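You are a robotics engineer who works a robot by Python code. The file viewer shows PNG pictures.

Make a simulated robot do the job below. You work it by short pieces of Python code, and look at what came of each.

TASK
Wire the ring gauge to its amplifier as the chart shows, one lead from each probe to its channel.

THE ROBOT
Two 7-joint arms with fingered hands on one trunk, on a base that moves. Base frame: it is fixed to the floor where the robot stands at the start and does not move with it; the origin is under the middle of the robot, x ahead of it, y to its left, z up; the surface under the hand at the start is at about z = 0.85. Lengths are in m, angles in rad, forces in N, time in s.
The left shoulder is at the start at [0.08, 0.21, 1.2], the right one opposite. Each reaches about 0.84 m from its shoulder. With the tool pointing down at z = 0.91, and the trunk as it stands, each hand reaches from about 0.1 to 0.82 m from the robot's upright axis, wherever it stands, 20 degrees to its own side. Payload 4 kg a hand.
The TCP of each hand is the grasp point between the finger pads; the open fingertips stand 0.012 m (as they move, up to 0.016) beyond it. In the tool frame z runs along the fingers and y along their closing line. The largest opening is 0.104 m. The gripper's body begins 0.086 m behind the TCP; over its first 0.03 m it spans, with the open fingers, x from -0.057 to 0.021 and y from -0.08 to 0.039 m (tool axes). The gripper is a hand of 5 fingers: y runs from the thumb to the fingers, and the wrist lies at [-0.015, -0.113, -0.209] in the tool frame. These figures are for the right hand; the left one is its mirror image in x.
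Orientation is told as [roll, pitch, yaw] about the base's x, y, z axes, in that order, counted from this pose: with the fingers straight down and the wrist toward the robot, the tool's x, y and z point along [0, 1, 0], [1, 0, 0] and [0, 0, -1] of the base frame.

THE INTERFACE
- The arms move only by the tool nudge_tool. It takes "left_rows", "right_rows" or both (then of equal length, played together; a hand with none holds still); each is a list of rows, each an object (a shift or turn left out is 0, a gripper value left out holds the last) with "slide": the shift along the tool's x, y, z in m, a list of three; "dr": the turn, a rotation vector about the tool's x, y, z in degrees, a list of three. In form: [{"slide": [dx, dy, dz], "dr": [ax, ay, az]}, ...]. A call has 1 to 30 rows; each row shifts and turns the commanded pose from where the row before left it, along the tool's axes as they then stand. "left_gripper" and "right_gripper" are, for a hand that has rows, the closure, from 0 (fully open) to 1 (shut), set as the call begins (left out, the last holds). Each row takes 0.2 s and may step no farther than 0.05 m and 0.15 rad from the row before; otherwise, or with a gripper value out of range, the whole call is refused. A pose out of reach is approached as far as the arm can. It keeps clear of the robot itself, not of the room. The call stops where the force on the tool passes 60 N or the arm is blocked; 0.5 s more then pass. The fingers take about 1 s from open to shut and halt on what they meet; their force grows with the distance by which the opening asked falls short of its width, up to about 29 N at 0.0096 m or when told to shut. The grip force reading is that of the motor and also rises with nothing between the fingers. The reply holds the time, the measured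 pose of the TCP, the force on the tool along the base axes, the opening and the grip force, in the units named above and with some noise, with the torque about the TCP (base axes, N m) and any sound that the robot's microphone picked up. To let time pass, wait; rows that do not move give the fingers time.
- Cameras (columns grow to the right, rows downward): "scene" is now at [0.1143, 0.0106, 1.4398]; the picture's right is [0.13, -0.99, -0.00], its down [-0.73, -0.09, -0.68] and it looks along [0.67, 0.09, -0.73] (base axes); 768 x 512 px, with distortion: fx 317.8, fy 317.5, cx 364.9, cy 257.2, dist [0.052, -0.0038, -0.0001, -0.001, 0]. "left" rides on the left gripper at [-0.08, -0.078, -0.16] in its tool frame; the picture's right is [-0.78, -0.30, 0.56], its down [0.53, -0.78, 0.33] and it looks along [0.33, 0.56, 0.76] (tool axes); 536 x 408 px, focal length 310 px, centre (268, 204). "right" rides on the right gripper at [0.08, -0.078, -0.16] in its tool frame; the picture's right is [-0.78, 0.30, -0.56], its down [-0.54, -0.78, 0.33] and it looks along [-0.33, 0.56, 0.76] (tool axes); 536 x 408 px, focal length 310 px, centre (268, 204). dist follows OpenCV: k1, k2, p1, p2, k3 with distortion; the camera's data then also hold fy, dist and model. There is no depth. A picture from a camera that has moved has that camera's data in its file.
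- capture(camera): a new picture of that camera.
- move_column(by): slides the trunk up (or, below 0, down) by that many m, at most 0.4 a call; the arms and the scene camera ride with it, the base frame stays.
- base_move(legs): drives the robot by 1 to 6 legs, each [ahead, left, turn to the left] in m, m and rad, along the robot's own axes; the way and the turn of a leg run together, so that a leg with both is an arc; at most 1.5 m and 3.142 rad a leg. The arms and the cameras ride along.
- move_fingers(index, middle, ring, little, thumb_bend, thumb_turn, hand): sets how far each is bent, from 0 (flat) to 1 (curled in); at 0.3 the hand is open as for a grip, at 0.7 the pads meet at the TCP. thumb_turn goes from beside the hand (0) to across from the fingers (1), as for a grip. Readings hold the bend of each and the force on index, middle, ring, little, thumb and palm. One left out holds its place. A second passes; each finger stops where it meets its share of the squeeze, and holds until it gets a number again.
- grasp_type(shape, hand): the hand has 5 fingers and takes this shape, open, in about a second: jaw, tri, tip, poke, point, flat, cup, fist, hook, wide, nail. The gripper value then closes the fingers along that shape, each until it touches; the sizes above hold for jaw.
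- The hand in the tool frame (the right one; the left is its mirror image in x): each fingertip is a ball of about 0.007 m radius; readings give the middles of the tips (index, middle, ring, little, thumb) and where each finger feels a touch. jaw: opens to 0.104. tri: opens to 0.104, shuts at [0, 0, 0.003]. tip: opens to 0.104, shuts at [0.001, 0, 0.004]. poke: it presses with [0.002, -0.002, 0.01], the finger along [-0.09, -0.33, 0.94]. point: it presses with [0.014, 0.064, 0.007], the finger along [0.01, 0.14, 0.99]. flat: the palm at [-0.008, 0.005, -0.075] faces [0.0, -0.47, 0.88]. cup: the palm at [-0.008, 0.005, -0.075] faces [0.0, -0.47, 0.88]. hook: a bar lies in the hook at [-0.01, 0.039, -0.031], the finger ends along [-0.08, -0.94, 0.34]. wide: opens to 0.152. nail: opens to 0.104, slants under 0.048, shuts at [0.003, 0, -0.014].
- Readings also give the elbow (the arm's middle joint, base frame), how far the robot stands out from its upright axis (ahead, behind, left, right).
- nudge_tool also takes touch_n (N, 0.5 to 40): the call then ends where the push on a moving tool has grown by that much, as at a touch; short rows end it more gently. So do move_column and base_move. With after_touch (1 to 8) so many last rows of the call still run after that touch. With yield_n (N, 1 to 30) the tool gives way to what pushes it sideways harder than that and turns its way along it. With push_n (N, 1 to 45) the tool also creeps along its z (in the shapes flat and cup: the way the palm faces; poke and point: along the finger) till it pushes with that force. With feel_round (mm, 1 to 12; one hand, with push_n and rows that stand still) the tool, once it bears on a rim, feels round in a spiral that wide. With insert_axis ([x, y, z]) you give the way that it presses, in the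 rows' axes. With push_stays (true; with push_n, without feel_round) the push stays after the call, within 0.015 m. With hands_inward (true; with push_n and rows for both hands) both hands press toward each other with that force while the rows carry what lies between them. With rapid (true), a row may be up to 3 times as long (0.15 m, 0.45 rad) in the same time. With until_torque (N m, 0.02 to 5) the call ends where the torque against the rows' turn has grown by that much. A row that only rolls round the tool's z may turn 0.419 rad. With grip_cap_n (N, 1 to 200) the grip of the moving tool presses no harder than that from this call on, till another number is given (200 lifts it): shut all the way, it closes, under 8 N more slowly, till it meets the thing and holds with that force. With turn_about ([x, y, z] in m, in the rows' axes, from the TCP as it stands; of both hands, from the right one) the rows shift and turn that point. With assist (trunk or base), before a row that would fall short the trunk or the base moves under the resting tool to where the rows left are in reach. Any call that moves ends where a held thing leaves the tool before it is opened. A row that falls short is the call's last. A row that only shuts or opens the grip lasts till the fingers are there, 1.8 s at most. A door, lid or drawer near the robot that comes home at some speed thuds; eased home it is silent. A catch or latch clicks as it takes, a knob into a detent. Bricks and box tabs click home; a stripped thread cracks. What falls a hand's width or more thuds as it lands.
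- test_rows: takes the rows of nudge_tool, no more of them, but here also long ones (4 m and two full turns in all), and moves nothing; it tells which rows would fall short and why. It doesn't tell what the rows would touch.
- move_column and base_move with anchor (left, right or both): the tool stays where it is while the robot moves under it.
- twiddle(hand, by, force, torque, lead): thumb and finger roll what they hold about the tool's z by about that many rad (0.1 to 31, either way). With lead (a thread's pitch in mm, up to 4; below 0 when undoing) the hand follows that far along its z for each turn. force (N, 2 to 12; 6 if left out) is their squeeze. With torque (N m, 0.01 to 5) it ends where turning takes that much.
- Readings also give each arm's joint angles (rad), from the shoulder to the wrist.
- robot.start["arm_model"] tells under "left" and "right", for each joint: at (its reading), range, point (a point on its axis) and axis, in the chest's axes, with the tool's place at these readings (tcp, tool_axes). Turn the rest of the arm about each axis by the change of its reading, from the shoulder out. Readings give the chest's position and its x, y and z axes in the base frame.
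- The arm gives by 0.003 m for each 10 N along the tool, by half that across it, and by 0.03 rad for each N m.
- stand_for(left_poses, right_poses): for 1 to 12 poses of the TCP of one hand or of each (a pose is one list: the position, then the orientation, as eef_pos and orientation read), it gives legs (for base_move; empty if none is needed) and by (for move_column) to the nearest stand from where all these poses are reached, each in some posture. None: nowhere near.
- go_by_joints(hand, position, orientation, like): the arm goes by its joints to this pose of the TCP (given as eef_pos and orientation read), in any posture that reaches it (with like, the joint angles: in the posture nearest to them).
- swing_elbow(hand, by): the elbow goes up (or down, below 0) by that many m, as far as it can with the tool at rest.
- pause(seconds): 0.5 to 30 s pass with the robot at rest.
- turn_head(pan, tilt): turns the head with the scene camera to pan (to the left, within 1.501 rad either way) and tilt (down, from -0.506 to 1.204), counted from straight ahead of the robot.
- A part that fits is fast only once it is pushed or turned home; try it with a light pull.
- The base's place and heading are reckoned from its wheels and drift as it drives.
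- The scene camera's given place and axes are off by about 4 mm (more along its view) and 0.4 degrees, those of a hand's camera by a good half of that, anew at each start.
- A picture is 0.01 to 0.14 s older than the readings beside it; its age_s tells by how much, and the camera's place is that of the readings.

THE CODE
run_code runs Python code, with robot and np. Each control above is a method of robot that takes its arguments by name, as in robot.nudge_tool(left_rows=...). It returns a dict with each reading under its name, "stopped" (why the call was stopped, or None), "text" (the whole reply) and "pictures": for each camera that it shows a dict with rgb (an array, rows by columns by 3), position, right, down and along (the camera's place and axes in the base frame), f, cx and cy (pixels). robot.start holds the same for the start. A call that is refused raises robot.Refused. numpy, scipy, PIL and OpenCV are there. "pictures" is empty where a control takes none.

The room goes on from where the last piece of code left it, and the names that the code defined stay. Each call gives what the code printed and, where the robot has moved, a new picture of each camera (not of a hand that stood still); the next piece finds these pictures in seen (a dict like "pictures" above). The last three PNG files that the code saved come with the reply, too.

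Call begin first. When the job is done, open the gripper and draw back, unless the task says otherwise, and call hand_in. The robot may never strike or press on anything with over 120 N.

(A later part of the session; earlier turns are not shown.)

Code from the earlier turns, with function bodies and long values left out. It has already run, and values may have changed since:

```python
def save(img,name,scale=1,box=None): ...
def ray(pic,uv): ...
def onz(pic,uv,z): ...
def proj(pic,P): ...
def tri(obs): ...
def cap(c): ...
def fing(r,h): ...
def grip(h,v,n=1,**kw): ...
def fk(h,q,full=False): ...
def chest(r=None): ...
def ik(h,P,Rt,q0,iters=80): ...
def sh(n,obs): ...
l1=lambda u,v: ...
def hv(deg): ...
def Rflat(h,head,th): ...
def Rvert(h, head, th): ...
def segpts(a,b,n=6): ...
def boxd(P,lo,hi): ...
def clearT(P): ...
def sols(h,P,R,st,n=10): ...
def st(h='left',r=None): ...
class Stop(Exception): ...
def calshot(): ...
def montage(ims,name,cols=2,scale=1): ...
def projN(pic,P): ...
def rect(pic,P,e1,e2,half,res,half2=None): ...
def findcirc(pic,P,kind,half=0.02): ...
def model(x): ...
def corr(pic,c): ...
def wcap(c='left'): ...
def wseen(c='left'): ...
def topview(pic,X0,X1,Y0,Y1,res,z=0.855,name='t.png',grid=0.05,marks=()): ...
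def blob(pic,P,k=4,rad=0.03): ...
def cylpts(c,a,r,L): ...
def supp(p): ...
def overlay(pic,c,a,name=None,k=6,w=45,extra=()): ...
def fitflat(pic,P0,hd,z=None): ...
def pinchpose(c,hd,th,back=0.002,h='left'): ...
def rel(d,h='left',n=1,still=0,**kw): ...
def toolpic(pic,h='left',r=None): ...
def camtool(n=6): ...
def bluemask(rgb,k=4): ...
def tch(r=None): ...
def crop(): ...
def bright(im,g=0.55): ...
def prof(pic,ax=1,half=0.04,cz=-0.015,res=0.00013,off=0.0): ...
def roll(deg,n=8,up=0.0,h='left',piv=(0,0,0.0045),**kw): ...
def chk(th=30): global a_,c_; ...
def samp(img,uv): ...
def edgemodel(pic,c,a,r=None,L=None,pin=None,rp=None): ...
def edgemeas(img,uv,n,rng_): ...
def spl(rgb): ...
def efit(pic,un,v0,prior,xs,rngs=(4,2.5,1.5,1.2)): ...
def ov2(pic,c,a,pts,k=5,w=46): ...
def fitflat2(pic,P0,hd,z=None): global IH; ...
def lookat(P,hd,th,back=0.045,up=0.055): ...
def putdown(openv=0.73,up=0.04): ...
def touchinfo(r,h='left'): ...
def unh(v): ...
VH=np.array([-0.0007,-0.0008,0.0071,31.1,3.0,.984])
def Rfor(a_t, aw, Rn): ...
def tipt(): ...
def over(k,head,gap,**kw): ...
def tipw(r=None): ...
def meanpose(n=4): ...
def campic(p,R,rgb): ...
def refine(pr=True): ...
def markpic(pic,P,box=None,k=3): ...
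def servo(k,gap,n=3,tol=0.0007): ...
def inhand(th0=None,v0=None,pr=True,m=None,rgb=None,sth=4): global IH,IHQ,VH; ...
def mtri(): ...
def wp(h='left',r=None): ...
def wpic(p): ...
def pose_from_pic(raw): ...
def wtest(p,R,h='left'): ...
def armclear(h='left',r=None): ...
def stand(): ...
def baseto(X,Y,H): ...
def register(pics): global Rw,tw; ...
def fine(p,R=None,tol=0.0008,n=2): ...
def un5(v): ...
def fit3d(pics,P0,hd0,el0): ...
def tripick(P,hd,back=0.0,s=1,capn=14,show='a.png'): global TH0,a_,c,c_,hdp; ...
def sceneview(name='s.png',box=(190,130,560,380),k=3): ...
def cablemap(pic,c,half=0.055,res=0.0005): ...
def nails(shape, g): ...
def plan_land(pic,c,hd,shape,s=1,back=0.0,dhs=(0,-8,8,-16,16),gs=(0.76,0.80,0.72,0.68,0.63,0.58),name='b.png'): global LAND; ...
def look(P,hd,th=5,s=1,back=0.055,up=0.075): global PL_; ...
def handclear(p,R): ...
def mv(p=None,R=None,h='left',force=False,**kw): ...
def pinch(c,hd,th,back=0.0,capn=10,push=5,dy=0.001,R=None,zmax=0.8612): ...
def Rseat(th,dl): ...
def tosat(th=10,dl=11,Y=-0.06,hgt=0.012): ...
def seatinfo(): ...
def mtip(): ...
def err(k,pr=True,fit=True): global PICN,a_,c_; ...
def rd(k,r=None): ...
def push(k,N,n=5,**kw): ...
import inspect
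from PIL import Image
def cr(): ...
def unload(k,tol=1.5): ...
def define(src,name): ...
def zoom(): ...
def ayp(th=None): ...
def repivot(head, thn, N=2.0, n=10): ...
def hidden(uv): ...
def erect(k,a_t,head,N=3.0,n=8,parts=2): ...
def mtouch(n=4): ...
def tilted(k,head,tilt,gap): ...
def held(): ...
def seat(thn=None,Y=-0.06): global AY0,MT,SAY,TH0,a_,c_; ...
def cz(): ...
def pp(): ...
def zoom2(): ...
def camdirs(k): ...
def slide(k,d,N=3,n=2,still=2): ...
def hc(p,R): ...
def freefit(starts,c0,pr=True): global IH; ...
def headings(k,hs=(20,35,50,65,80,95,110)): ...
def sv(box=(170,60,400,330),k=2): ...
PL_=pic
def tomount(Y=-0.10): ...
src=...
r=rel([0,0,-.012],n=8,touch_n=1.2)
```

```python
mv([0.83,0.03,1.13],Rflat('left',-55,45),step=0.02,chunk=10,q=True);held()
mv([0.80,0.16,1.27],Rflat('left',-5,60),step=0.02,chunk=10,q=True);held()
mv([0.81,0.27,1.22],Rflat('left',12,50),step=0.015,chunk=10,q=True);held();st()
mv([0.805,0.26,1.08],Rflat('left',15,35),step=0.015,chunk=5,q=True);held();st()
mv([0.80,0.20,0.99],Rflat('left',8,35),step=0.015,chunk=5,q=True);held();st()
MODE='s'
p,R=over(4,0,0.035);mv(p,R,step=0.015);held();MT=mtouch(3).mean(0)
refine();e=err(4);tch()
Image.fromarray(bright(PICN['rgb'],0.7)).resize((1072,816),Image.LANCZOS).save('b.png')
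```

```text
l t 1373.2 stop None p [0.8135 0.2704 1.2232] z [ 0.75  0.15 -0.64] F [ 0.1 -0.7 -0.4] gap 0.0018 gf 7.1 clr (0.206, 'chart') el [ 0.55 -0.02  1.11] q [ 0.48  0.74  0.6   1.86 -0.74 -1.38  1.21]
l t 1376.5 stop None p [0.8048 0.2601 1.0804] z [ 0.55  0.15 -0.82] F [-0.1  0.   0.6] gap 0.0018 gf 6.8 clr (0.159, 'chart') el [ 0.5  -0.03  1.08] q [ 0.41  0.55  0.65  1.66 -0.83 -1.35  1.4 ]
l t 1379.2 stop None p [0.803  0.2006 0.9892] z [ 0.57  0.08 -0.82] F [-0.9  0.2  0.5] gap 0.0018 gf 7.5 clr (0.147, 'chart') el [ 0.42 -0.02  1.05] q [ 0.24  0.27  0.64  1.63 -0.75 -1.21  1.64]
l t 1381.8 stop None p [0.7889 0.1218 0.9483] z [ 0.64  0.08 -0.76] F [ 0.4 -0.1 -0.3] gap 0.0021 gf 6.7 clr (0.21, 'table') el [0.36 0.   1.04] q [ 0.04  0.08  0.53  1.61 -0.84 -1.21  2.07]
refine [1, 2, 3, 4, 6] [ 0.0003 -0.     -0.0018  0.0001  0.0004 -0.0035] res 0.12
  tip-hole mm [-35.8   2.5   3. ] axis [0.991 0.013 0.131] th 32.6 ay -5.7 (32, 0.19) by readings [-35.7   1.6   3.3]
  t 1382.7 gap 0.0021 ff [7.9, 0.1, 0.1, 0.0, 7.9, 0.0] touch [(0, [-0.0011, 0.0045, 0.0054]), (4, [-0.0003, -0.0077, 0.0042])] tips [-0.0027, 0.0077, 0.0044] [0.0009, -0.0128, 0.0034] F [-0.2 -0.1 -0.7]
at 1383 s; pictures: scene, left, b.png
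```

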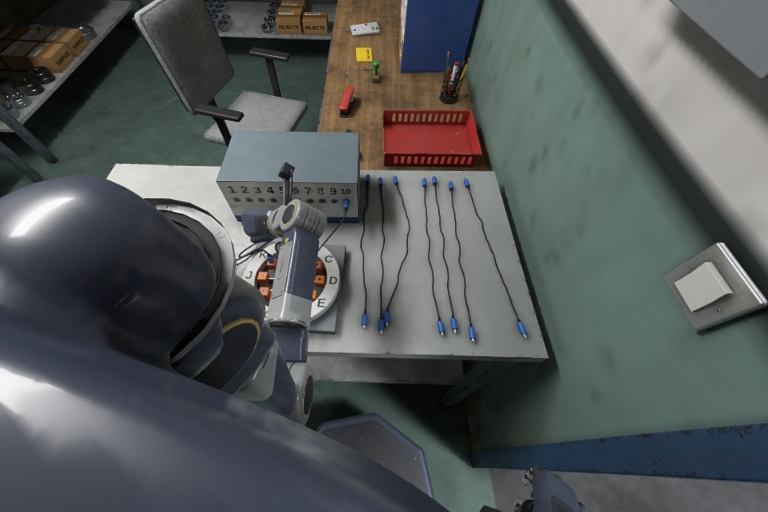

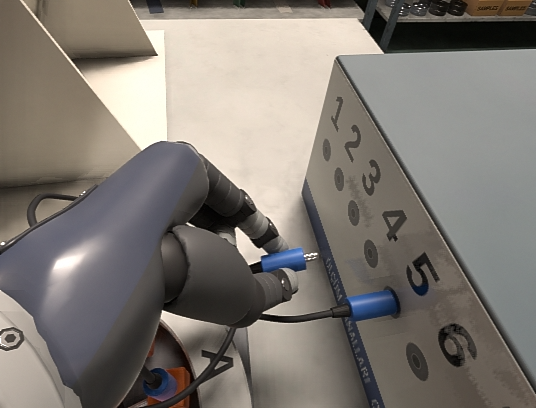

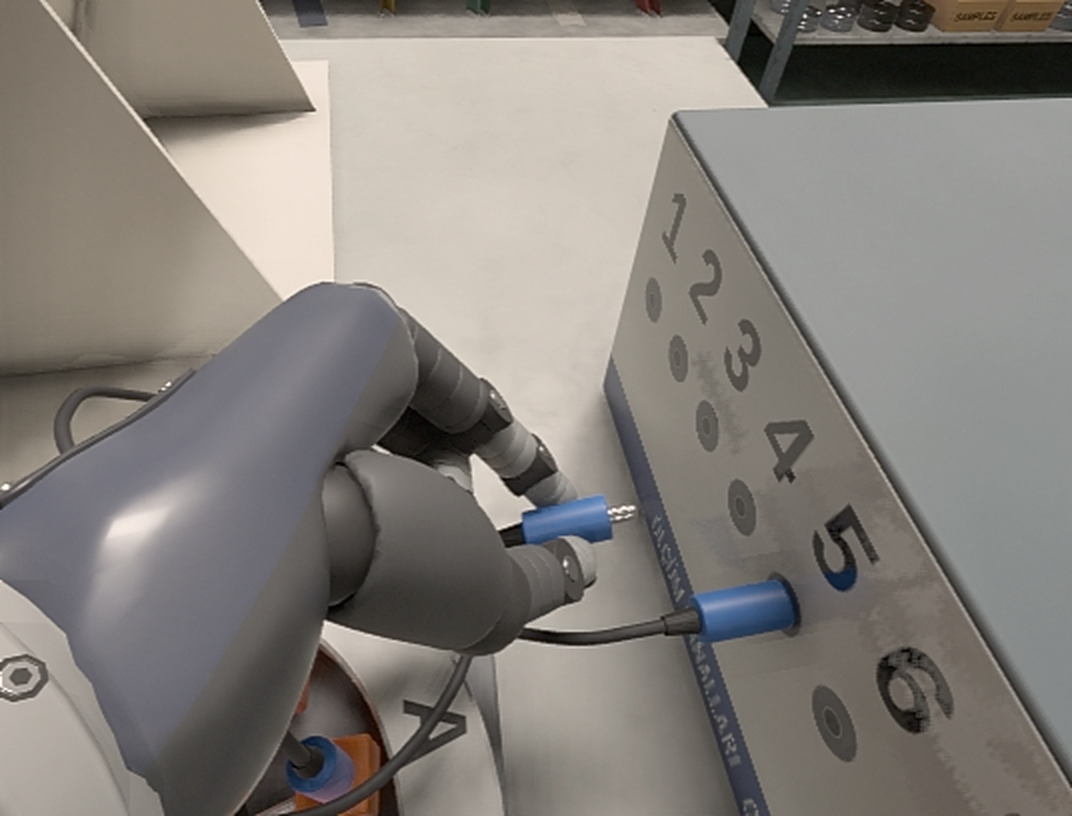

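```python
TH0=34;AY0=-5.5;SAY=1
print([o for o in handclear(*over(4,0,-0.009))][:3])
ims=[lineup(4,0)]
o,v,u=enter(4,ims)
if o[2]>0.0008:
    o=sink(4,ims)
    if o[2]>0.0025: print(home(4,ims))
Image.fromarray(np.hstack(ims)).save('b.png')
```

```text
[(0.0022, 'plug5', 'tIP'), (0.014, 'amp', 'tIP'), (0.0653, 'ring', 'lPIP')]
  tip-hole mm [-12.9   1.6   0.8] axis [ 1.    -0.005 -0.004] th 33.2 ay -5.6 (32, 0.22) by readings [-11.5   0.9   0.3]
  tip-hole mm [-7.9  1.7 -0.1] axis [ 1.    -0.004  0.02 ] th 31.9 ay -5.8 (33, 0.21) by readings [-7.7 -0.5 -0.7]
  tip-hole mm [-4.5 -0.9  1.8] axis [1.    0.006 0.019] th 31.9 ay -5.3 (36, 0.23) by readings [-2.6 -1.6  0.8]
  tip-hole mm [-6.5 -1.7 -1.2] axis [ 0.998 -0.027 -0.058] th 36.4 ay -7.1 (32, 0.23) by readings [-5.2 -1.9 -0.9]
  rd [ 2.5 -0.2 -0.9] F [-1.4  0.3 -0.7] ff 8.1 7.9 tips [-0.0005, 0.009, 0.0047] [0.0014, -0.0125, 0.0022]  []
  middle: view 1.3 across 0.5 depth 3.5 mm; lean across -1.6, th 34.7 (35, 0.12)
  rd [ 4.4 -0.3 -1.6] F [-2.5  0.5 -0.3] ff 10.6 10.0 tips [-0.0005, 0.009, 0.0047] [0.0019, -0.0133, 0.0032]  []
  middle: view 1.0 across 0.6 depth 2.9 mm; lean across -1.6, th 35.7 (34, 0.16)
  rd [ 3.7  0.2 -0.1] F [-4.4  0.6 -0.2] ff 10.5 9.7 tips [-0.0005, 0.009, 0.0047] [0.0018, -0.012, 0.0025]  []
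  rd [ 3.6  0.  -0.1] F [-4.3  0.9 -0.2] ff 10.2 9.6 tips [-0.0005, 0.009, 0.0047] [0.0023, -0.0137, 0.0034]  []
  middle: view 2.0 across -0.1 depth 3.8 mm; lean across -1.9, th 36.6 (37, 0.12)
  rd [ 6.4  0.6 -1.7] F [-6.1  1.  -0.4] ff 15.5 16.0 tips [-0.0005, 0.009, 0.0047] [0.0025, -0.012, 0.0023]  []
  rd [ 6.9  0.5 -1.7] F [-9.9  0.9 -0.3] ff 20.3 20.4 tips [-0.0005, 0.009, 0.0047] [0.0025, -0.0111, 0.0035]  []
  rd [7.2 1.  0.2] F [-13.4   0.3  -0.4] ff 20.9 22.5 tips [-0.0005, 0.009, 0.0047] [0.0025, -0.0111, 0.0035]  []
  rd [ 7.9 -0.3 -1.7] F [-15.9  -0.4  -0.2] ff 24.1 26.8 tips [-0.0007, 0.0073, 0.0038] [0.0025, -0.0111, 0.0035]  []
False
at 1400 s; pictures: scene, left, b.png
```

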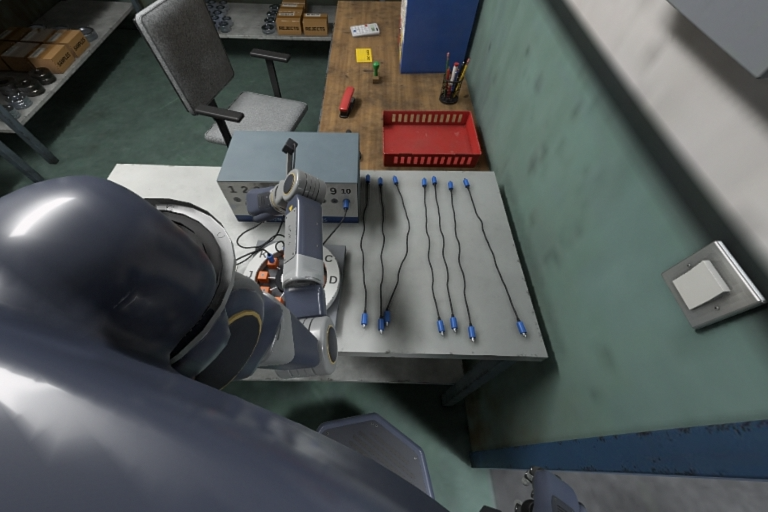

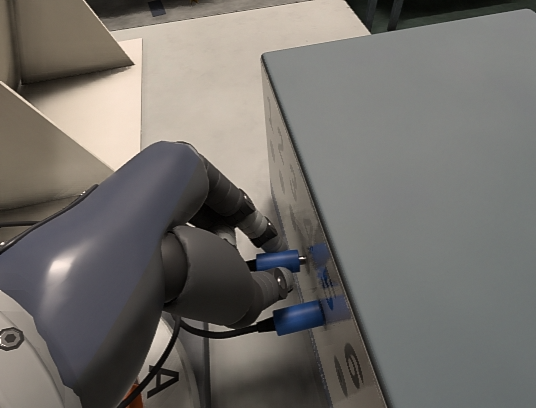

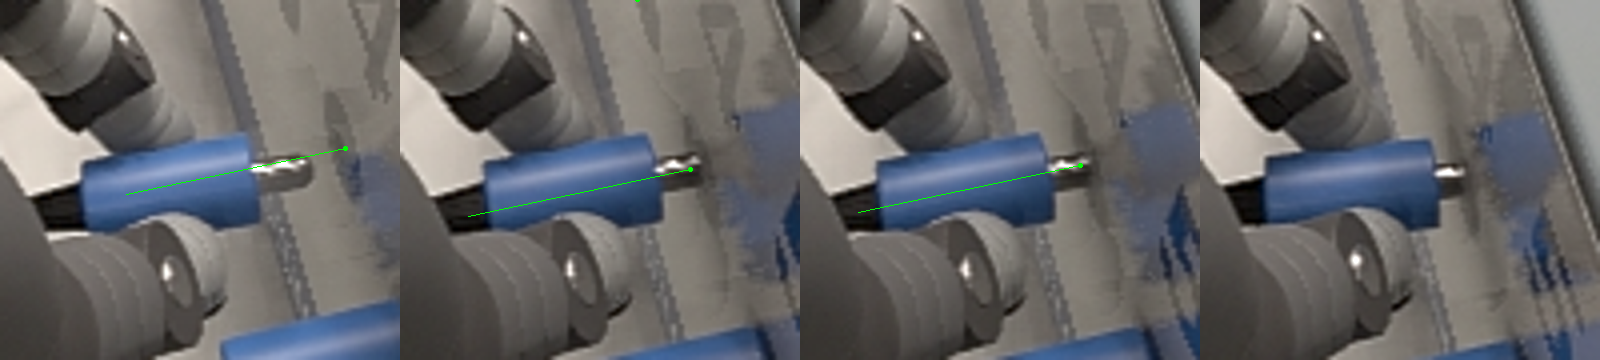

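```python
unload(4)
grip('left',0.82,n=3);tch()
TH0=34;AY0=-3;SAY=6;MT=np.array([0,-0.001,0.004])
o,v,u=cerr(4);ims=[zoomk(4)];print(VH)
Image.fromarray(np.hstack(ims)).resize((800,720),Image.BICUBIC).save('b.png')
```

```text
rd [ 5.1 -3.6 -1.1] F [-1.2 -1.7 -1.6] ff 23.1 24.5 tips [-0.0007, 0.0073, 0.0038] [-0.0007, -0.0122, 0.0027]  []
  t 1405.8 gap 0.019 ff [0.0, 0.0, 0.0, 0.1, 0.7, 0.0] touch [(4, [0.0021, -0.0267, 0.0008])] tips [0.0001, 0.0177, 0.0038] [0.0, -0.0169, 0.0024] F [-0.2  0.2 -0. ]
  middle: view -0.6 across 0.2 depth 6.6 mm; lean across -0.8, th 36.0 (46, 0.13)
[-0.0024 -0.0015  0.0052 35.954  -5.0652  1.0006]
at 1406 s; pictures: scene, left, b.png
```

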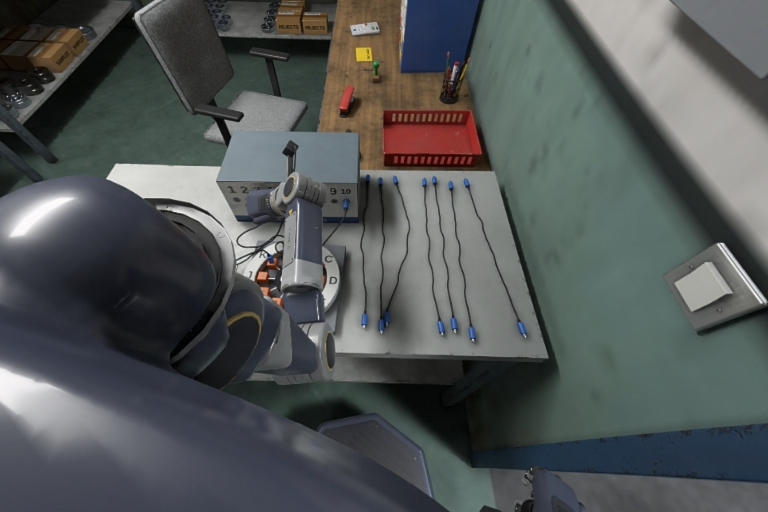

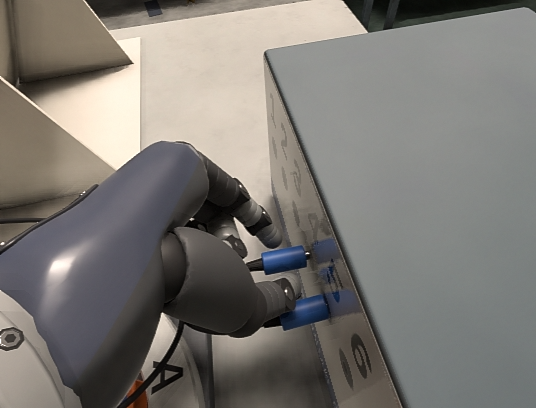

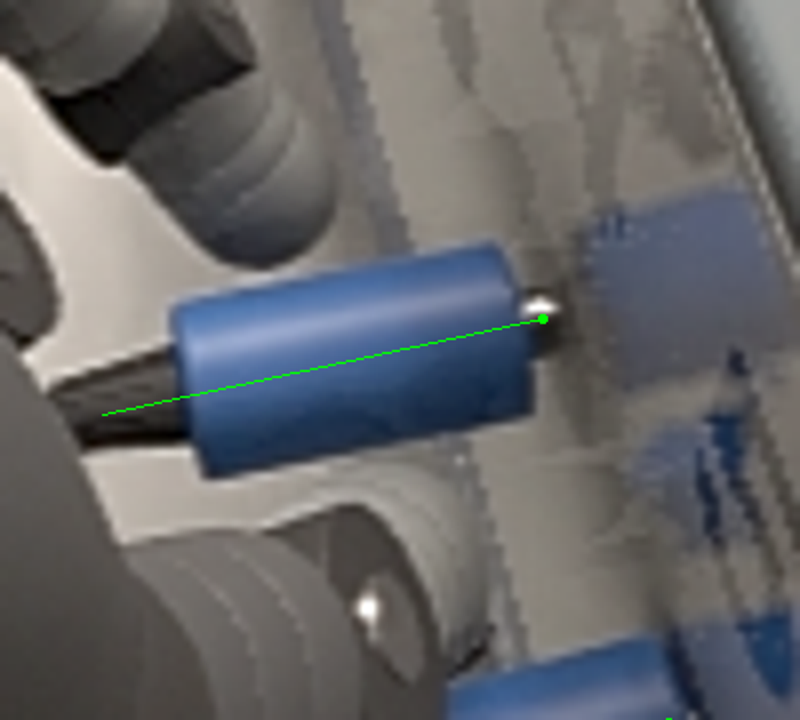

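```python
define('''
def regrip(k,Rn,back=0.001):
    global c_,a_
    p,R=wp();cw=p+R@unh(VH)[0];aw=axisk(k)
    pn=cw-aw*back-Rn@np.array([-0.0005,-0.0008,0.0048])
    mv(pn,Rn,astep=0.05,q=True,force=True);fine(pn,Rn)
    r=grip('left',1.0,n=3,grip_cap_n=20);touchinfo(r)
    c_=Rn.T@(cw-pn);a_=Rn.T@aw
''','regrip')
regrip(4,Rflat('left',0,35));ims=[];ok=home(4,ims);print(ok)
Image.fromarray(np.hstack(ims)).save('b.png')
```

```text
pp [0.8346 0.119  0.945 ] F [-0.5  1.4  0.2] ff [19.2, 0.0, 0.0, 0.0, 17.5, 0.0] touch [(0, [-0.0021, 0.007, 0.0036]), (4, [-0.0005, -0.0056, 0.0035])] 
  rd [ 8.7 -0.9 -0.2] F [-5.6  1.4 -0. ] ff 15.8 14.9 tips [-0.0011, 0.0116, 0.0044] [0.0012, -0.0111, 0.0021]  []
  rd [11.5  1.  -0.8] F [-9.7  1.1 -0.4] ff 19.9 19.8 tips [-0.0019, 0.0119, 0.0039] [0.0011, -0.0096, 0.0024]  []
  rd [13.6 -1.1 -0.2] F [-12.    0.1  -0.1] ff 21.1 22.4 tips [-0.0007, 0.0117, 0.0032] [0.0011, -0.0096, 0.0024]  [('heard', 'snap')]
     ['heard: snap']
True
at 1413 s; pictures: scene, left, b.png
```

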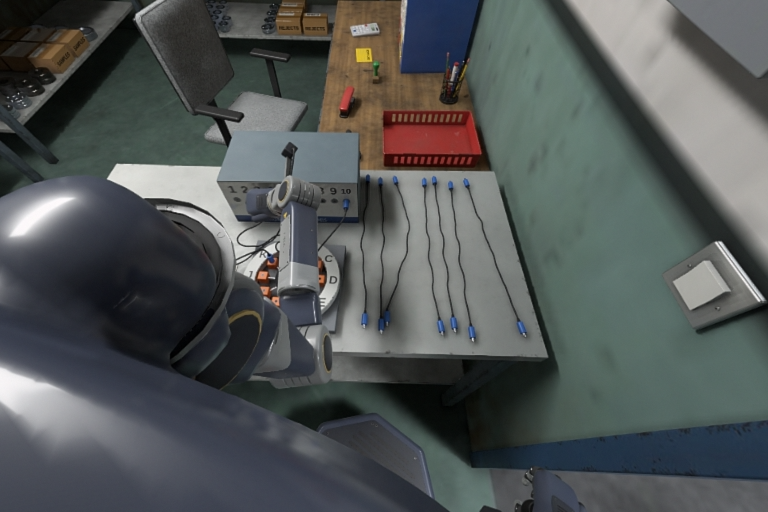

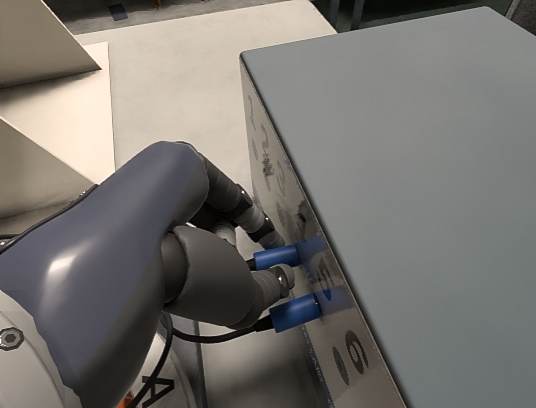

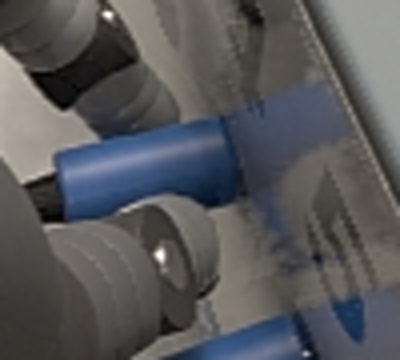

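```python
letgo(4,0.82)
define('''
def survey():
    global MODE,SV
    MODE='p';grip('left',0.76,n=1)
    p,R=wp()
    if p[2]<1.03: mv([min(p[0],0.78),p[1],1.05],q=True)
    mv([0.66,0.13,1.10],Rflat('left',-80,12),q=True)
    p_,R_,SV=refine()
    topview(SV,0.50,0.88,-0.14,0.30,0.0005,z=0.9,name='t.png')
''','survey')
survey()
```

```text
rd [11.2  0.  -2.2] F [-1.4  0.2 -0.1] ff 20.5 20.3 tips [-0.0007, 0.0117, 0.0032] [-0.001, -0.0109, 0.0018]  []
  t 1420.6 gap 0.0176 ff [0.0, 0.1, 0.0, 0.1, 0.0, 0.1] touch [] tips [-0.0001, 0.0156, 0.004] [0.0, -0.0176, 0.0024] F [ 0.2 -0.5 -0.1]
refine ['C', 'D', 'E', 'G', 'H', 2, 3, 6, 7, 8, 9] [ 0.0013  0.0005 -0.001   0.0014 -0.0002  0.0028] res 0.13
at 1427 s; pictures: scene, left, t.png
```

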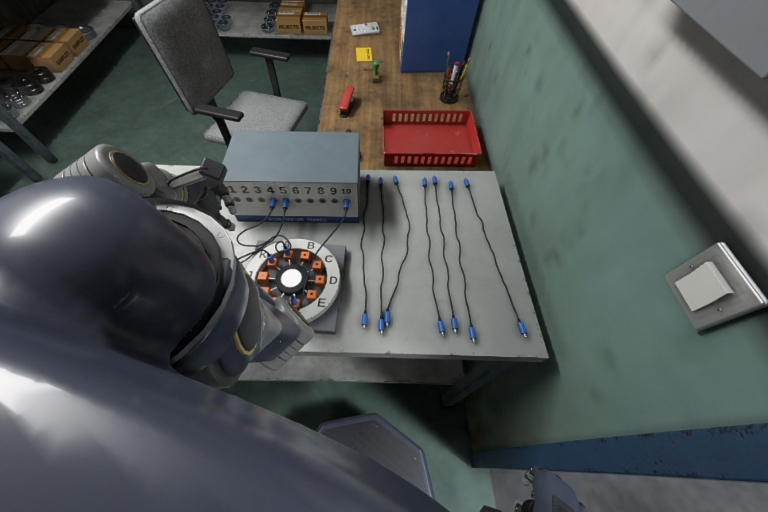

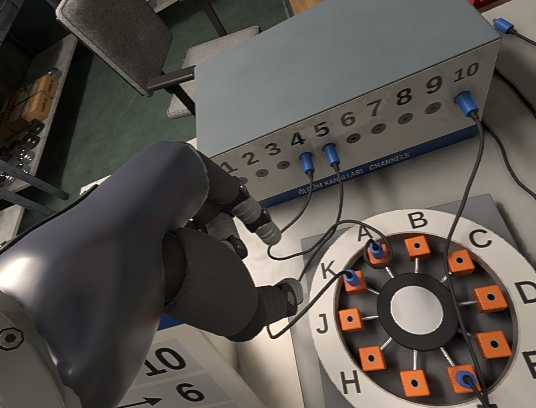

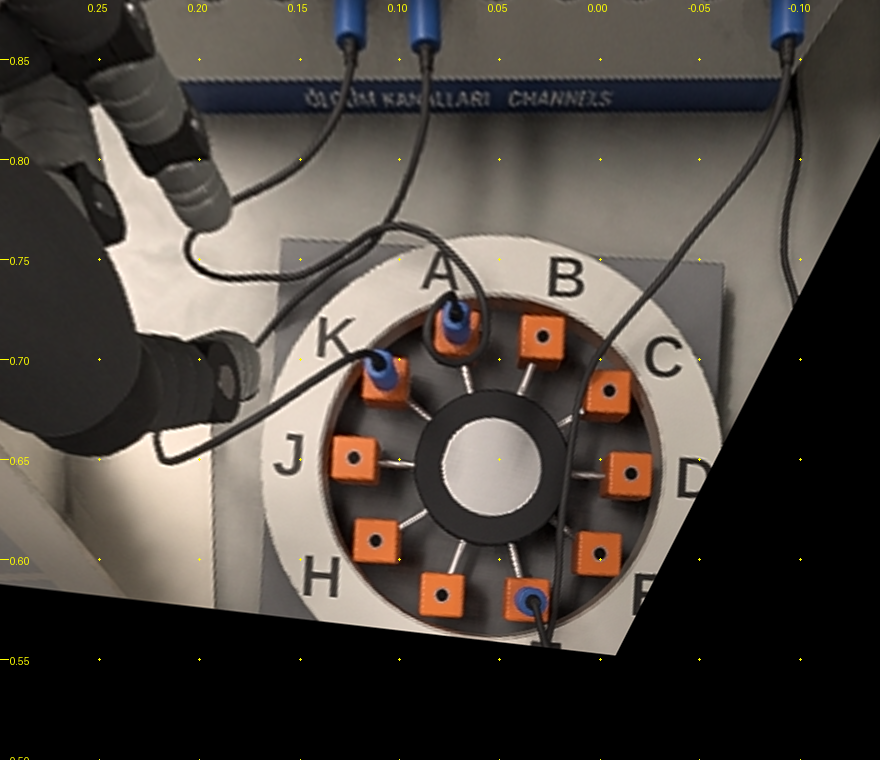

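```python
s_=stand()
for P,h in [([0.56,-0.13,0.86],-180),([0.47,-0.22,0.89],-170),([0.40,-0.30,0.90],-160),([0.36,-0.36,0.91],-150),([0.36,-0.36,0.91],-180),([0.38,-0.28,0.95],-180),([0.34,-0.40,0.92],-165)]:
    so=sols('left',P,Rflat('left',h,8),s_,6);print(P,h,[(round(float(x[0]),2),np.round(x[1],1),np.round(x[4],2)) for x in so[:1]])
mv([0.64,-0.05,1.05],Rflat('left',-120,8),q=True)
c,hd=look([0.56,-0.13],-180,th=8);st()
ims=[IH]
print(plan_land(PL_,c,hd,'tip',back=0.002));ims.append(LAND)
montage(ims,'b.png',2);print(wp('right')[0])
```

```text
[0.56, -0.13, 0.86] -180 [(0.45, array([-0.2, -0.1,  0.6,  1.7,  0.7, -1.6, -1.3]), array([0.31, 0.04, 1.05]))]
[0.47, -0.22, 0.89] -170 [(0.56, array([ 1.1, -0.6, -0.7,  1.9,  0.3, -1.4, -1.3]), array([ 0.19, -0.07,  1.1 ]))]
[0.4, -0.3, 0.9] -160 [(0.65, array([-0.5, -0.3, -0.2,  1.9,  0.1, -1. ,  0.1]), array([0.31, 0.11, 1.06]))]
[0.36, -0.36, 0.91] -150 [(0.77, array([-0.1, -0.1, -0.9,  1.8, -0.3, -1.1,  0.6]), array([0.33, 0.05, 1.05]))]
[0.36, -0.36, 0.91] -180 [(0.8, array([ 0.5, -0.1, -1.2,  1.8,  0.2, -1.1, -0.3]), array([0.33, 0.04, 1.05]))]
[0.38, -0.28, 0.95] -180 [(0.4, array([ 1. ,  0.8, -2.2,  2.1,  0.5, -0.9,  0.5]), array([0.55, 0.11, 1.14]))]
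[0.34, -0.4, 0.92] -165 [(0.84, array([ 0.2,  0.6, -1.7,  1.7,  0.2, -1.1,  1. ]), array([ 0.53, -0.04,  1.1 ]))]
flat [ 0.5558 -0.1261  0.8568] hd -183.5 (48, 0.11)
l t 1432.9 stop None p [ 0.6126 -0.1348  0.9299] z [-0.14 -0.   -0.99] F [ 0.3  0.2 -0.3] gap 0.0224 gf 0.0 clr (0.218, 'table') el [0.37 0.   1.05] q [ 0.28  0.1   0.22  1.71  0.65 -1.81 -1.26]
land: clear 15.5 mm heading -183.5 closure 0.76
(np.float64(-183.52387440037597), 0.76, np.float64(0.0155))
[ 0.2398 -0.4215  0.838 ]
at 1433 s; pictures: scene, left, b.png
```

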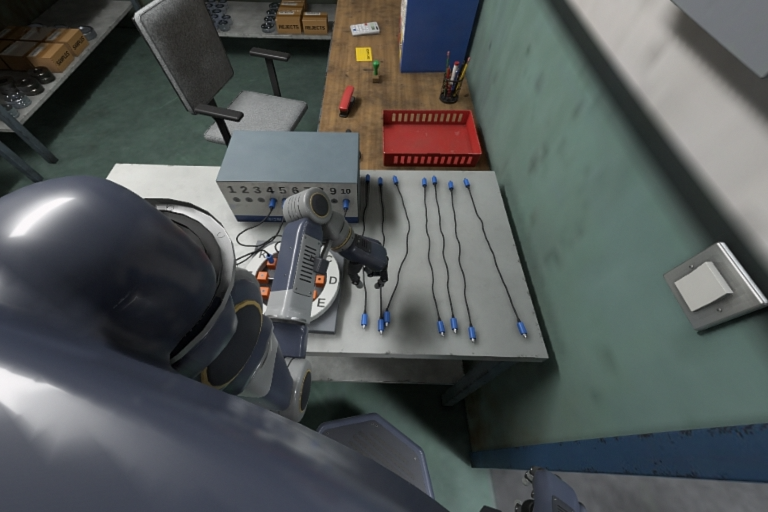

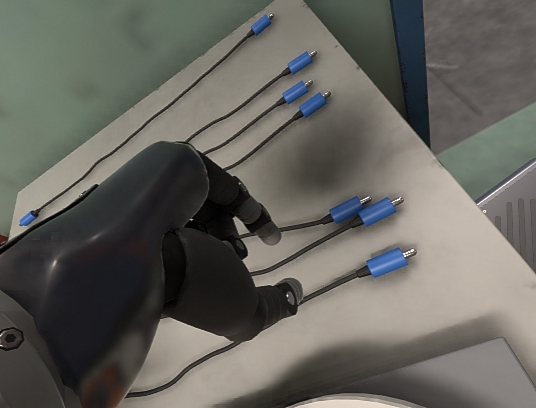

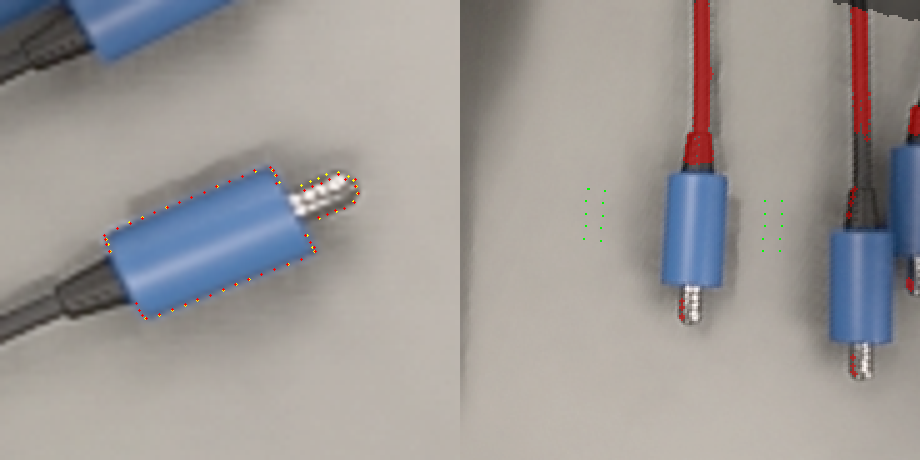

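```python
pick(c,hd);i0=IH
mv([0.52,-0.135,0.91],step=0.015,q=True);held()
mv([0.45,-0.20,0.96],Rflat('left',-175,10),step=0.015,q=True);held()
mv([0.385,-0.29,0.98],Rflat('left',-165,12),step=0.015,q=True);held();st();tch()
save(i0,'b.png')
```

```text
pp [ 0.5603 -0.1271  0.8592] F [0.5 0.  3.5] ff [3.6, 0.0, 0.1, 0.0, 1.8, 0.1] touch [(0, [0.0027, 0.0215, 0.0121]), (4, [0.0063, -0.0216, 0.0105])] 
  off [0.0029 0.0001 0.    ]
  pp [ 0.5597 -0.1295  0.8581] F [ 0.5 -0.6  4.6] ff [5.4, 0.0, 0.0, 0.1, 9.0, 0.1] touch [(0, [-0.0007, 0.0059, 0.004]), (4, [0.0013, -0.0101, 0.0075])] 
  pp [ 0.5592 -0.1263  0.8708] F [0.4 0.1 0.7] ff [6.4, 0.1, 0.1, 0.0, 6.2, 0.1] touch [(0, [-0.0008, 0.0044, 0.0039]), (4, [0.0, -0.0088, 0.0044])] 
inhand c [-0.0022 -0.0022  0.0069] th 5.5 ay -1.3 k 0.999 ahead 0.0022 lat [ 0.0001 -0.0004  0.0012] (38, 0.09) tip [-0.0243 -0.0027  0.009 ]
l t 1448.4 stop None p [ 0.3844 -0.2894  0.9787] z [-0.2  -0.06 -0.98] F [-0.6  0.5 -0.1] gap 0.0094 gf 8.2 clr (0.293, 'table') el [0.28 0.08 1.06] q [-0.01 -0.3  -0.56  2.16  0.14 -1.3  -0.14]
  t 1448.4 gap 0.0094 ff [6.4, 0.0, 0.0, 0.0, 6.2, 0.0] touch [(0, [-0.001, 0.0044, 0.0041]), (4, [0.0001, -0.0075, 0.0037])] tips [-0.001, 0.01, 0.0043] [-0.0001, -0.0136, 0.0033] F [-0.6  0.5 -0.1]
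at 1448 s; pictures: scene, left, b.png
```

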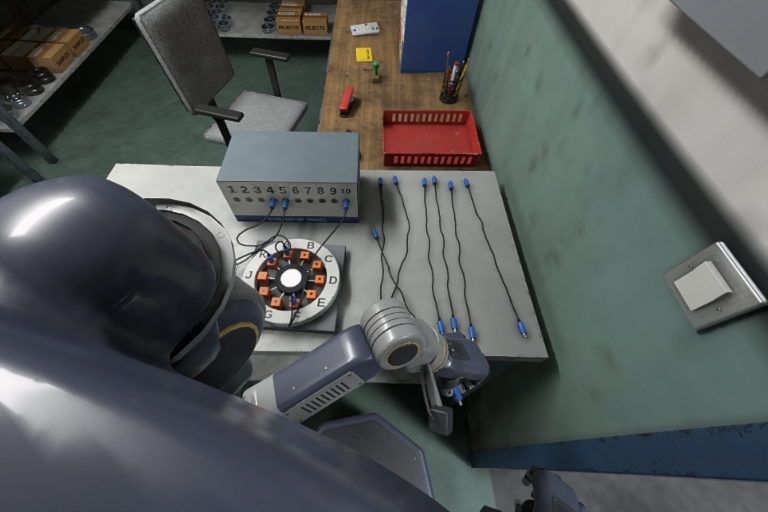

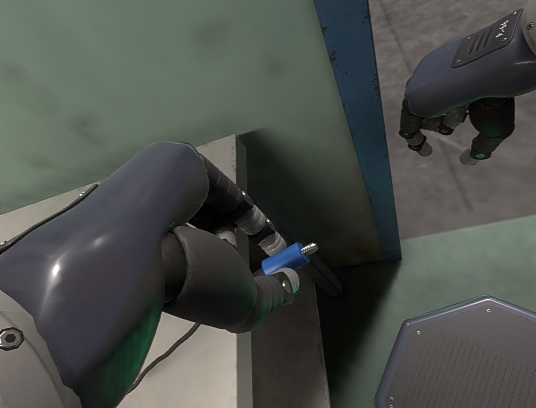

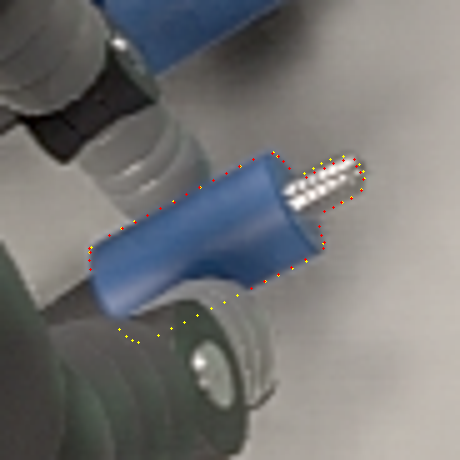

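```python
mv([0.52,-0.22,1.07],Rflat('left',-135,10),step=0.025,q=True);held()
mv([0.68,-0.10,1.08],Rflat('left',-100,10),step=0.025,q=True);held()
mv([0.79,-0.04,1.045],Rflat('left',-90,10),step=0.025,q=True);held();tch()
CAPS=3
seatedge(43,-0.03)
```

```text
t 1456.8 gap 0.0101 ff [6.7, 0.0, 0.0, 0.0, 6.6, 0.1] touch [(0, [-0.0004, 0.0053, 0.0044]), (4, [0.0007, -0.0076, 0.0041])] tips [-0.001, 0.01, 0.0043] [-0.0003, -0.0127, 0.0009] F [-0.5  0.2 -0.7]
inhand c [-0.0027 -0.0022  0.0067] th 4.1 ay 0.4 k 1.000 ahead 0.0005 lat [-0.      0.0001 -0.0002] (37, 0.21) tip [-0.0249 -0.002   0.0083]
  pp [ 0.8593 -0.026   1.0191] F [ 0.6 -0.1  0.6] ff [2.6, 0.1, 0.0, 0.1, 2.6, 0.0] touch [(0, [-0.0006, 0.0052, 0.0052]), (4, [-0.0002, -0.0081, 0.0037])] stopped in row 7 (left hand): the force on the tool changed by as much as was asked; the c
  pp [ 0.8592 -0.0263  1.0187] F [-0.8 -1.2  2.8] ff [3.0, 0.0, 0.0, 0.1, 2.6, 0.0] touch [(0, [-0.0012, 0.0045, 0.0053]), (4, [0.0008, -0.0083, 0.0041])] 
  pp [ 0.8608 -0.0262  1.0184] F [-1.2  0.8  1.5] ff [2.8, 0.1, 0.0, 0.0, 3.0, 0.0] touch [(0, [-0.001, 0.0048, 0.0052]), (4, [0.0011, -0.0076, 0.0041])] 
  pp [ 0.8601 -0.0253  1.0193] F [-0.4 -0.3  0.8] ff [2.9, 0.0, 0.0, 0.0, 3.0, 0.0] touch [(0, [-0.0003, 0.0048, 0.0054]), (4, [0.0012, -0.0074, 0.0039])] 
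  pp [ 0.8597 -0.0253  1.0192] F [-0.  -0.1  1.7] ff [2.8, 0.0, 0.0, 0.0, 2.8, 0.0] touch [(0, [0.0002, 0.0051, 0.0054]), (4, [0.0013, -0.0079, 0.0043])] 
inhand c [-0.0024 -0.0036  0.0059] th 42.3 ay 0.5 k 1.001 ahead 0.0021 lat [-0.0002 -0.0026 -0.0002] (38, 0.19) tip [-0.0188 -0.0034  0.0209]
  plug at [ 0.8562 -0.0289  1.0183] [ 0.0028 -0.9998  0.0191]
  pp [ 0.8587 -0.0253  1.0186] F [0.1 0.  3. ] ff [3.9, 0.0, 0.0, 0.0, 3.2, 0.1] touch [(0, [-0.0003, 0.0058, 0.0051]), (4, [0.0001, -0.0081, 0.0038])] 
  pp [ 0.8598 -0.0268  1.0172] F [-0.3 -0.6  4.5] ff [6.4, 0.0, 0.0, 0.0, 3.2, 0.0] touch [(0, [0.0009, 0.008, 0.0073]), (4, [0.0, -0.0082, 0.0023])] 
  t 1470.2 gap 0.0089 ff [6.6, 0.0, 0.0, 0.0, 6.7, 0.0] touch [(0, [-0.001, 0.0043, 0.0043]), (4, [0.0011, -0.0097, 0.0035])] tips [-0.0007, 0.0101, 0.004] [0.0005, -0.0133, 0.003] F [ 0.4  0.1 -0.1]
MT [-0.0001 -0.0022  0.0034] [-0.0001 -0.0013  0.0039]
inhand c [-0.0024 -0.0028  0.0071] th 42.7 ay -1.2 k 0.999 ahead 0.0042 lat [ 0.0008 -0.0006  0.0008] (42, 0.16) tip [-0.0187 -0.0033  0.0221]
at 1472 s; pictures: scene, left, b.png
```

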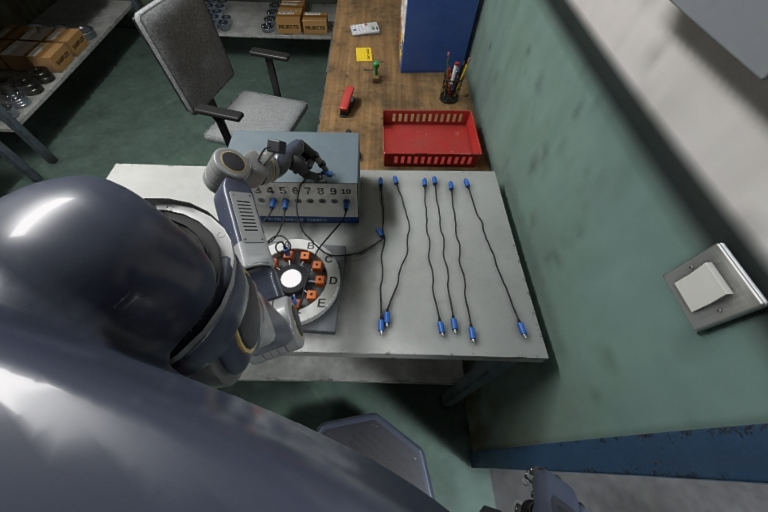

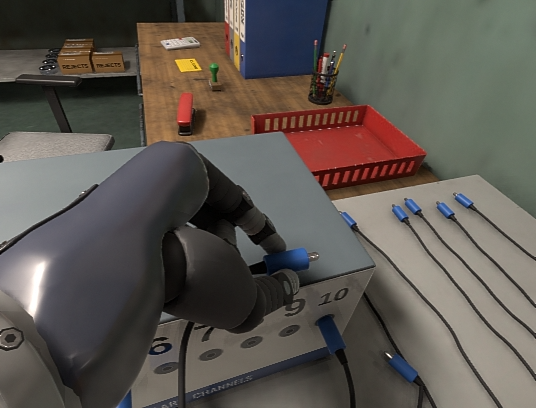

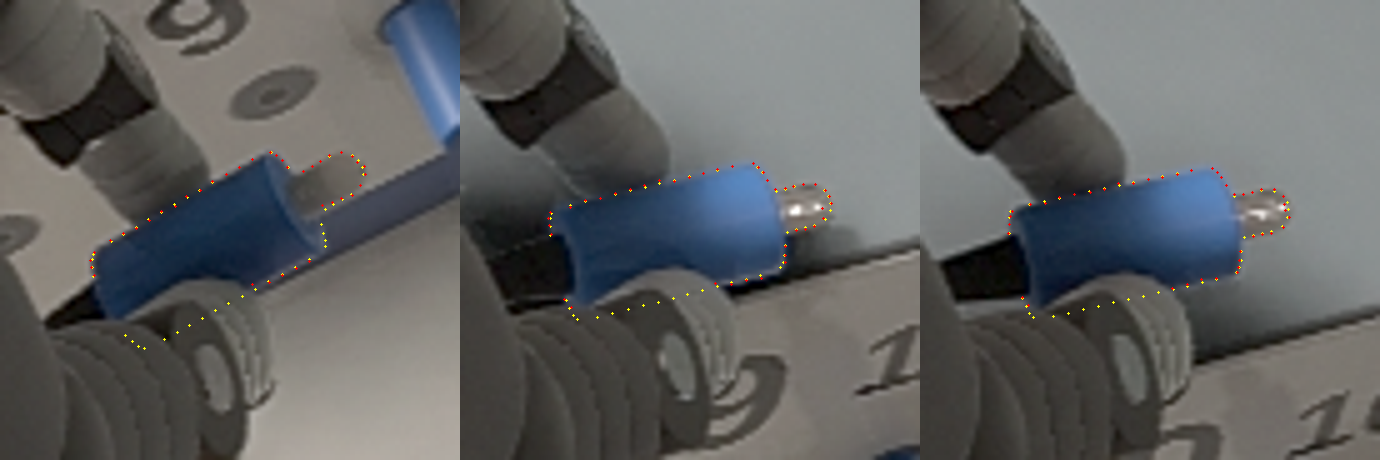

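```python
headings('J',(20,35,50,65,80,95))
```

```text
20 [(0.0319, 'plugK', 'iDIP'), (0.0357, 'plugF', 'iMCP'), (0.0411, 'chart', 'tMP')] [(0.19, 0.16, 'chart')]
35 [(0.0237, 'plugK', 'iDIP'), (0.0375, 'plugF', 'iMCP'), (0.0419, 'plate', 'iDIP')] [(0.03, 0.18, 'chart')]
50 [(0.015, 'plugK', 'iDIP'), (0.0378, 'plugF', 'palm'), (0.0386, 'plugA', 'iDIP')] [(0.37, 0.2, 'chart')]
65 [(0.0061, 'plugK', 'iDIP'), (0.0283, 'plugA', 'iPIP'), (0.0355, 'plugF', 'tCMC')] [(0.61, 0.22, 'chart')]
80 [(-0.0022, 'plugK', 'iDIP'), (0.019, 'plugA', 'iPIP'), (0.0324, 'plugF', 'tCMC')] [(0.05, 0.2, 'chart')]
95 [(-0.0067, 'plugK', 'iDIP'), (0.0162, 'plugA', 'iPIP'), (0.0383, 'plugF', 'tCMC')] [(0.75, 0.22, 'table')]
at 1472 s; pictures: none, as the robot has not moved
```

```python
toprobe('J',55,via=[0.67,0.06,1.03])
```

```text
l t 1479.8 stop None p [0.6536 0.1205 0.9651] z [ 0.44  0.6  -0.67] F [ 0.  -0.7  0.3] gap 0.0089 gf 7.6 clr (0.221, 'chart') el [0.17 0.05 1.11] q [ 0.34 -0.62  0.37  2.09  0.04 -0.49 -0.84]
  t 1480.7 gap 0.0088 ff [6.6, 0.0, 0.0, 0.0, 6.6, 0.1] touch [(0, [0.0003, 0.0045, 0.0046]), (4, [0.0007, -0.0077, 0.0028])] tips [-0.0007, 0.0101, 0.004] [0.0005, -0.0133, 0.003] F [-0.3 -0.1 -0.2]
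refine ['C', 'E', 'G', 'H', 'J', 6, 7, 8, 9] [-0.0004  0.0006  0.0006  0.002  -0.0011  0.0023] res 0.17
  tip-hole mm [ 0.1 -2.6 39.7] axis [-0.01  -0.025 -1.   ] th 40.8 ay -1.2 (37, 0.14) by readings [ 0.4 -0.6 40.8]
at 1481 s; pictures: scene, left, b.png
```

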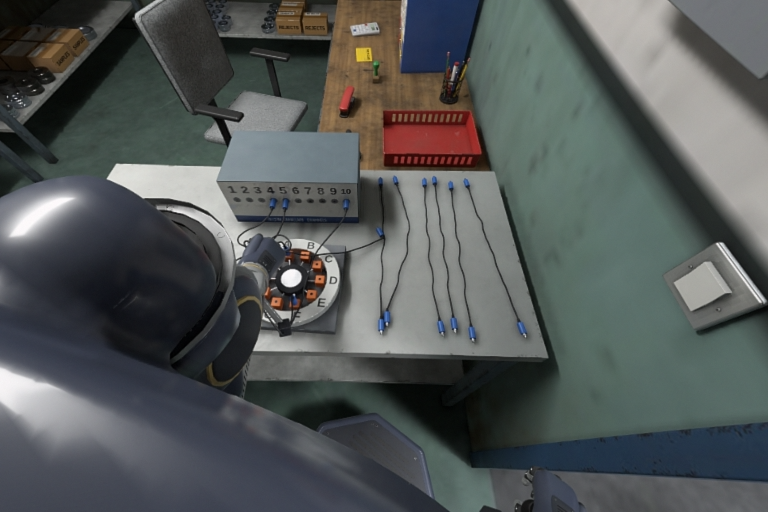

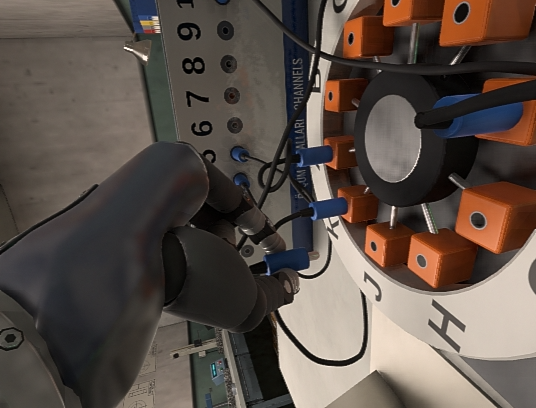

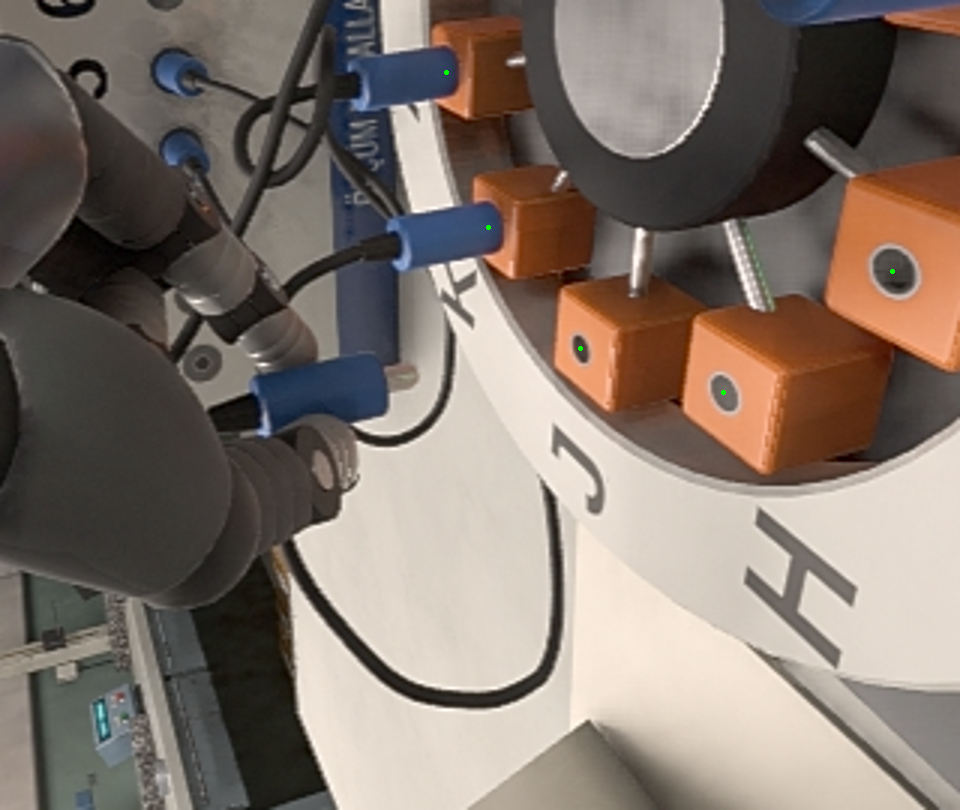

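```python
define('''
def plugin(k,head):
    ims=[lineup(k,head)];ok=False
    o,v,u=enter(k,ims)
    if o[2]>0.0008:
        o=sink(k,ims)
        if o[2]>0.0025: ok=home(k,ims)
    Image.fromarray(np.hstack(ims)).save('b.png');print('SNAPPED' if ok else 'not home');return ok
''','plugin')
define(inspect.getsource(home).replace("((9,15),(12,20),(15,22),(17,24))","((9,15),(12,20),(15,22))"),'home')
TH0=41.5
ok=plugin('J',55)
```

```text
tip-hole mm [-1.2 -2.6 10.8] axis [ 0.008  0.012 -1.   ] th 41.6 ay -1.1 (39, 0.09) by readings [-0.7 -1.2 11.3]
  tip-hole mm [ 0.6 -0.7  6.4] axis [-0.003 -0.003 -1.   ] th 41.4 ay -1.2 (38, 0.11) by readings [-1.   0.1  6.4]
  tip-hole mm [-0.8  0.2  4.8] axis [-0.023 -0.017 -1.   ] th 40.1 ay -1.7 (38, 0.11) by readings [-0.3  1.5  5.4]
  tip-hole mm [0.6 0.6 3.9] axis [-0.013 -0.009 -1.   ] th 40.8 ay -1.4 (39, 0.1) by readings [0.4 1.9 6. ]
  rd [-0.3  0.2 -0.6] F [-0.1 -0.2  1.5] ff 6.4 6.6 tips [-0.0007, 0.0101, 0.004] [0.0005, -0.0133, 0.003]  []
  middle: view -0.3 across 1.1 depth 1.5 mm; lean across -2.3, th 43.4 (39, 0.1)
  rd [ 0.2 -0.3 -3.3] F [ 0.1 -0.   2.9] ff 7.9 8.6 tips [-0.0006, 0.0103, 0.0036] [0.001, -0.0117, 0.0027]  []
  middle: view -0.3 across 2.4 depth 2.7 mm; lean across -5.5, th 47.8 (34, 0.13)
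  rd [-0.9  0.5 -3.2] F [-0.5 -0.2  4.7] ff 8.4 8.4 tips [-0.0006, 0.0103, 0.0036] [-0.0004, -0.0118, 0.0026]  []
  rd [-0.6  0.7 -3.7] F [ 0.  -0.2  4.2] ff 8.6 8.6 tips [-0.0006, 0.0103, 0.0036] [0.0004, -0.0122, 0.0019]  []
  middle: view 0.3 across 1.1 depth 4.0 mm; lean across -2.2, th 44.7 (31, 0.17)
  rd [-0.9  0.4 -5.1] F [ 0.2 -0.4  6.9] ff 15.0 14.9 tips [-0.0015, 0.0101, 0.0039] [0.0004, -0.0122, 0.0019]  []
  rd [-0.2 -0.1 -7.4] F [-0.1 -0.4 10.6] ff 17.6 18.8 tips [-0.0015, 0.0101, 0.0039] [0.0012, -0.0114, 0.0009]  []
  rd [ -1.1  -0.1 -10.6] F [-0.8 -0.1 11.5] ff 20.3 22.6 tips [-0.0015, 0.0101, 0.0039] [0.0006, -0.012, 0.0018]  [('heard', 'snap')]
     ['heard: snap']
SNAPPED
at 1496 s; pictures: scene, left, b.png
```

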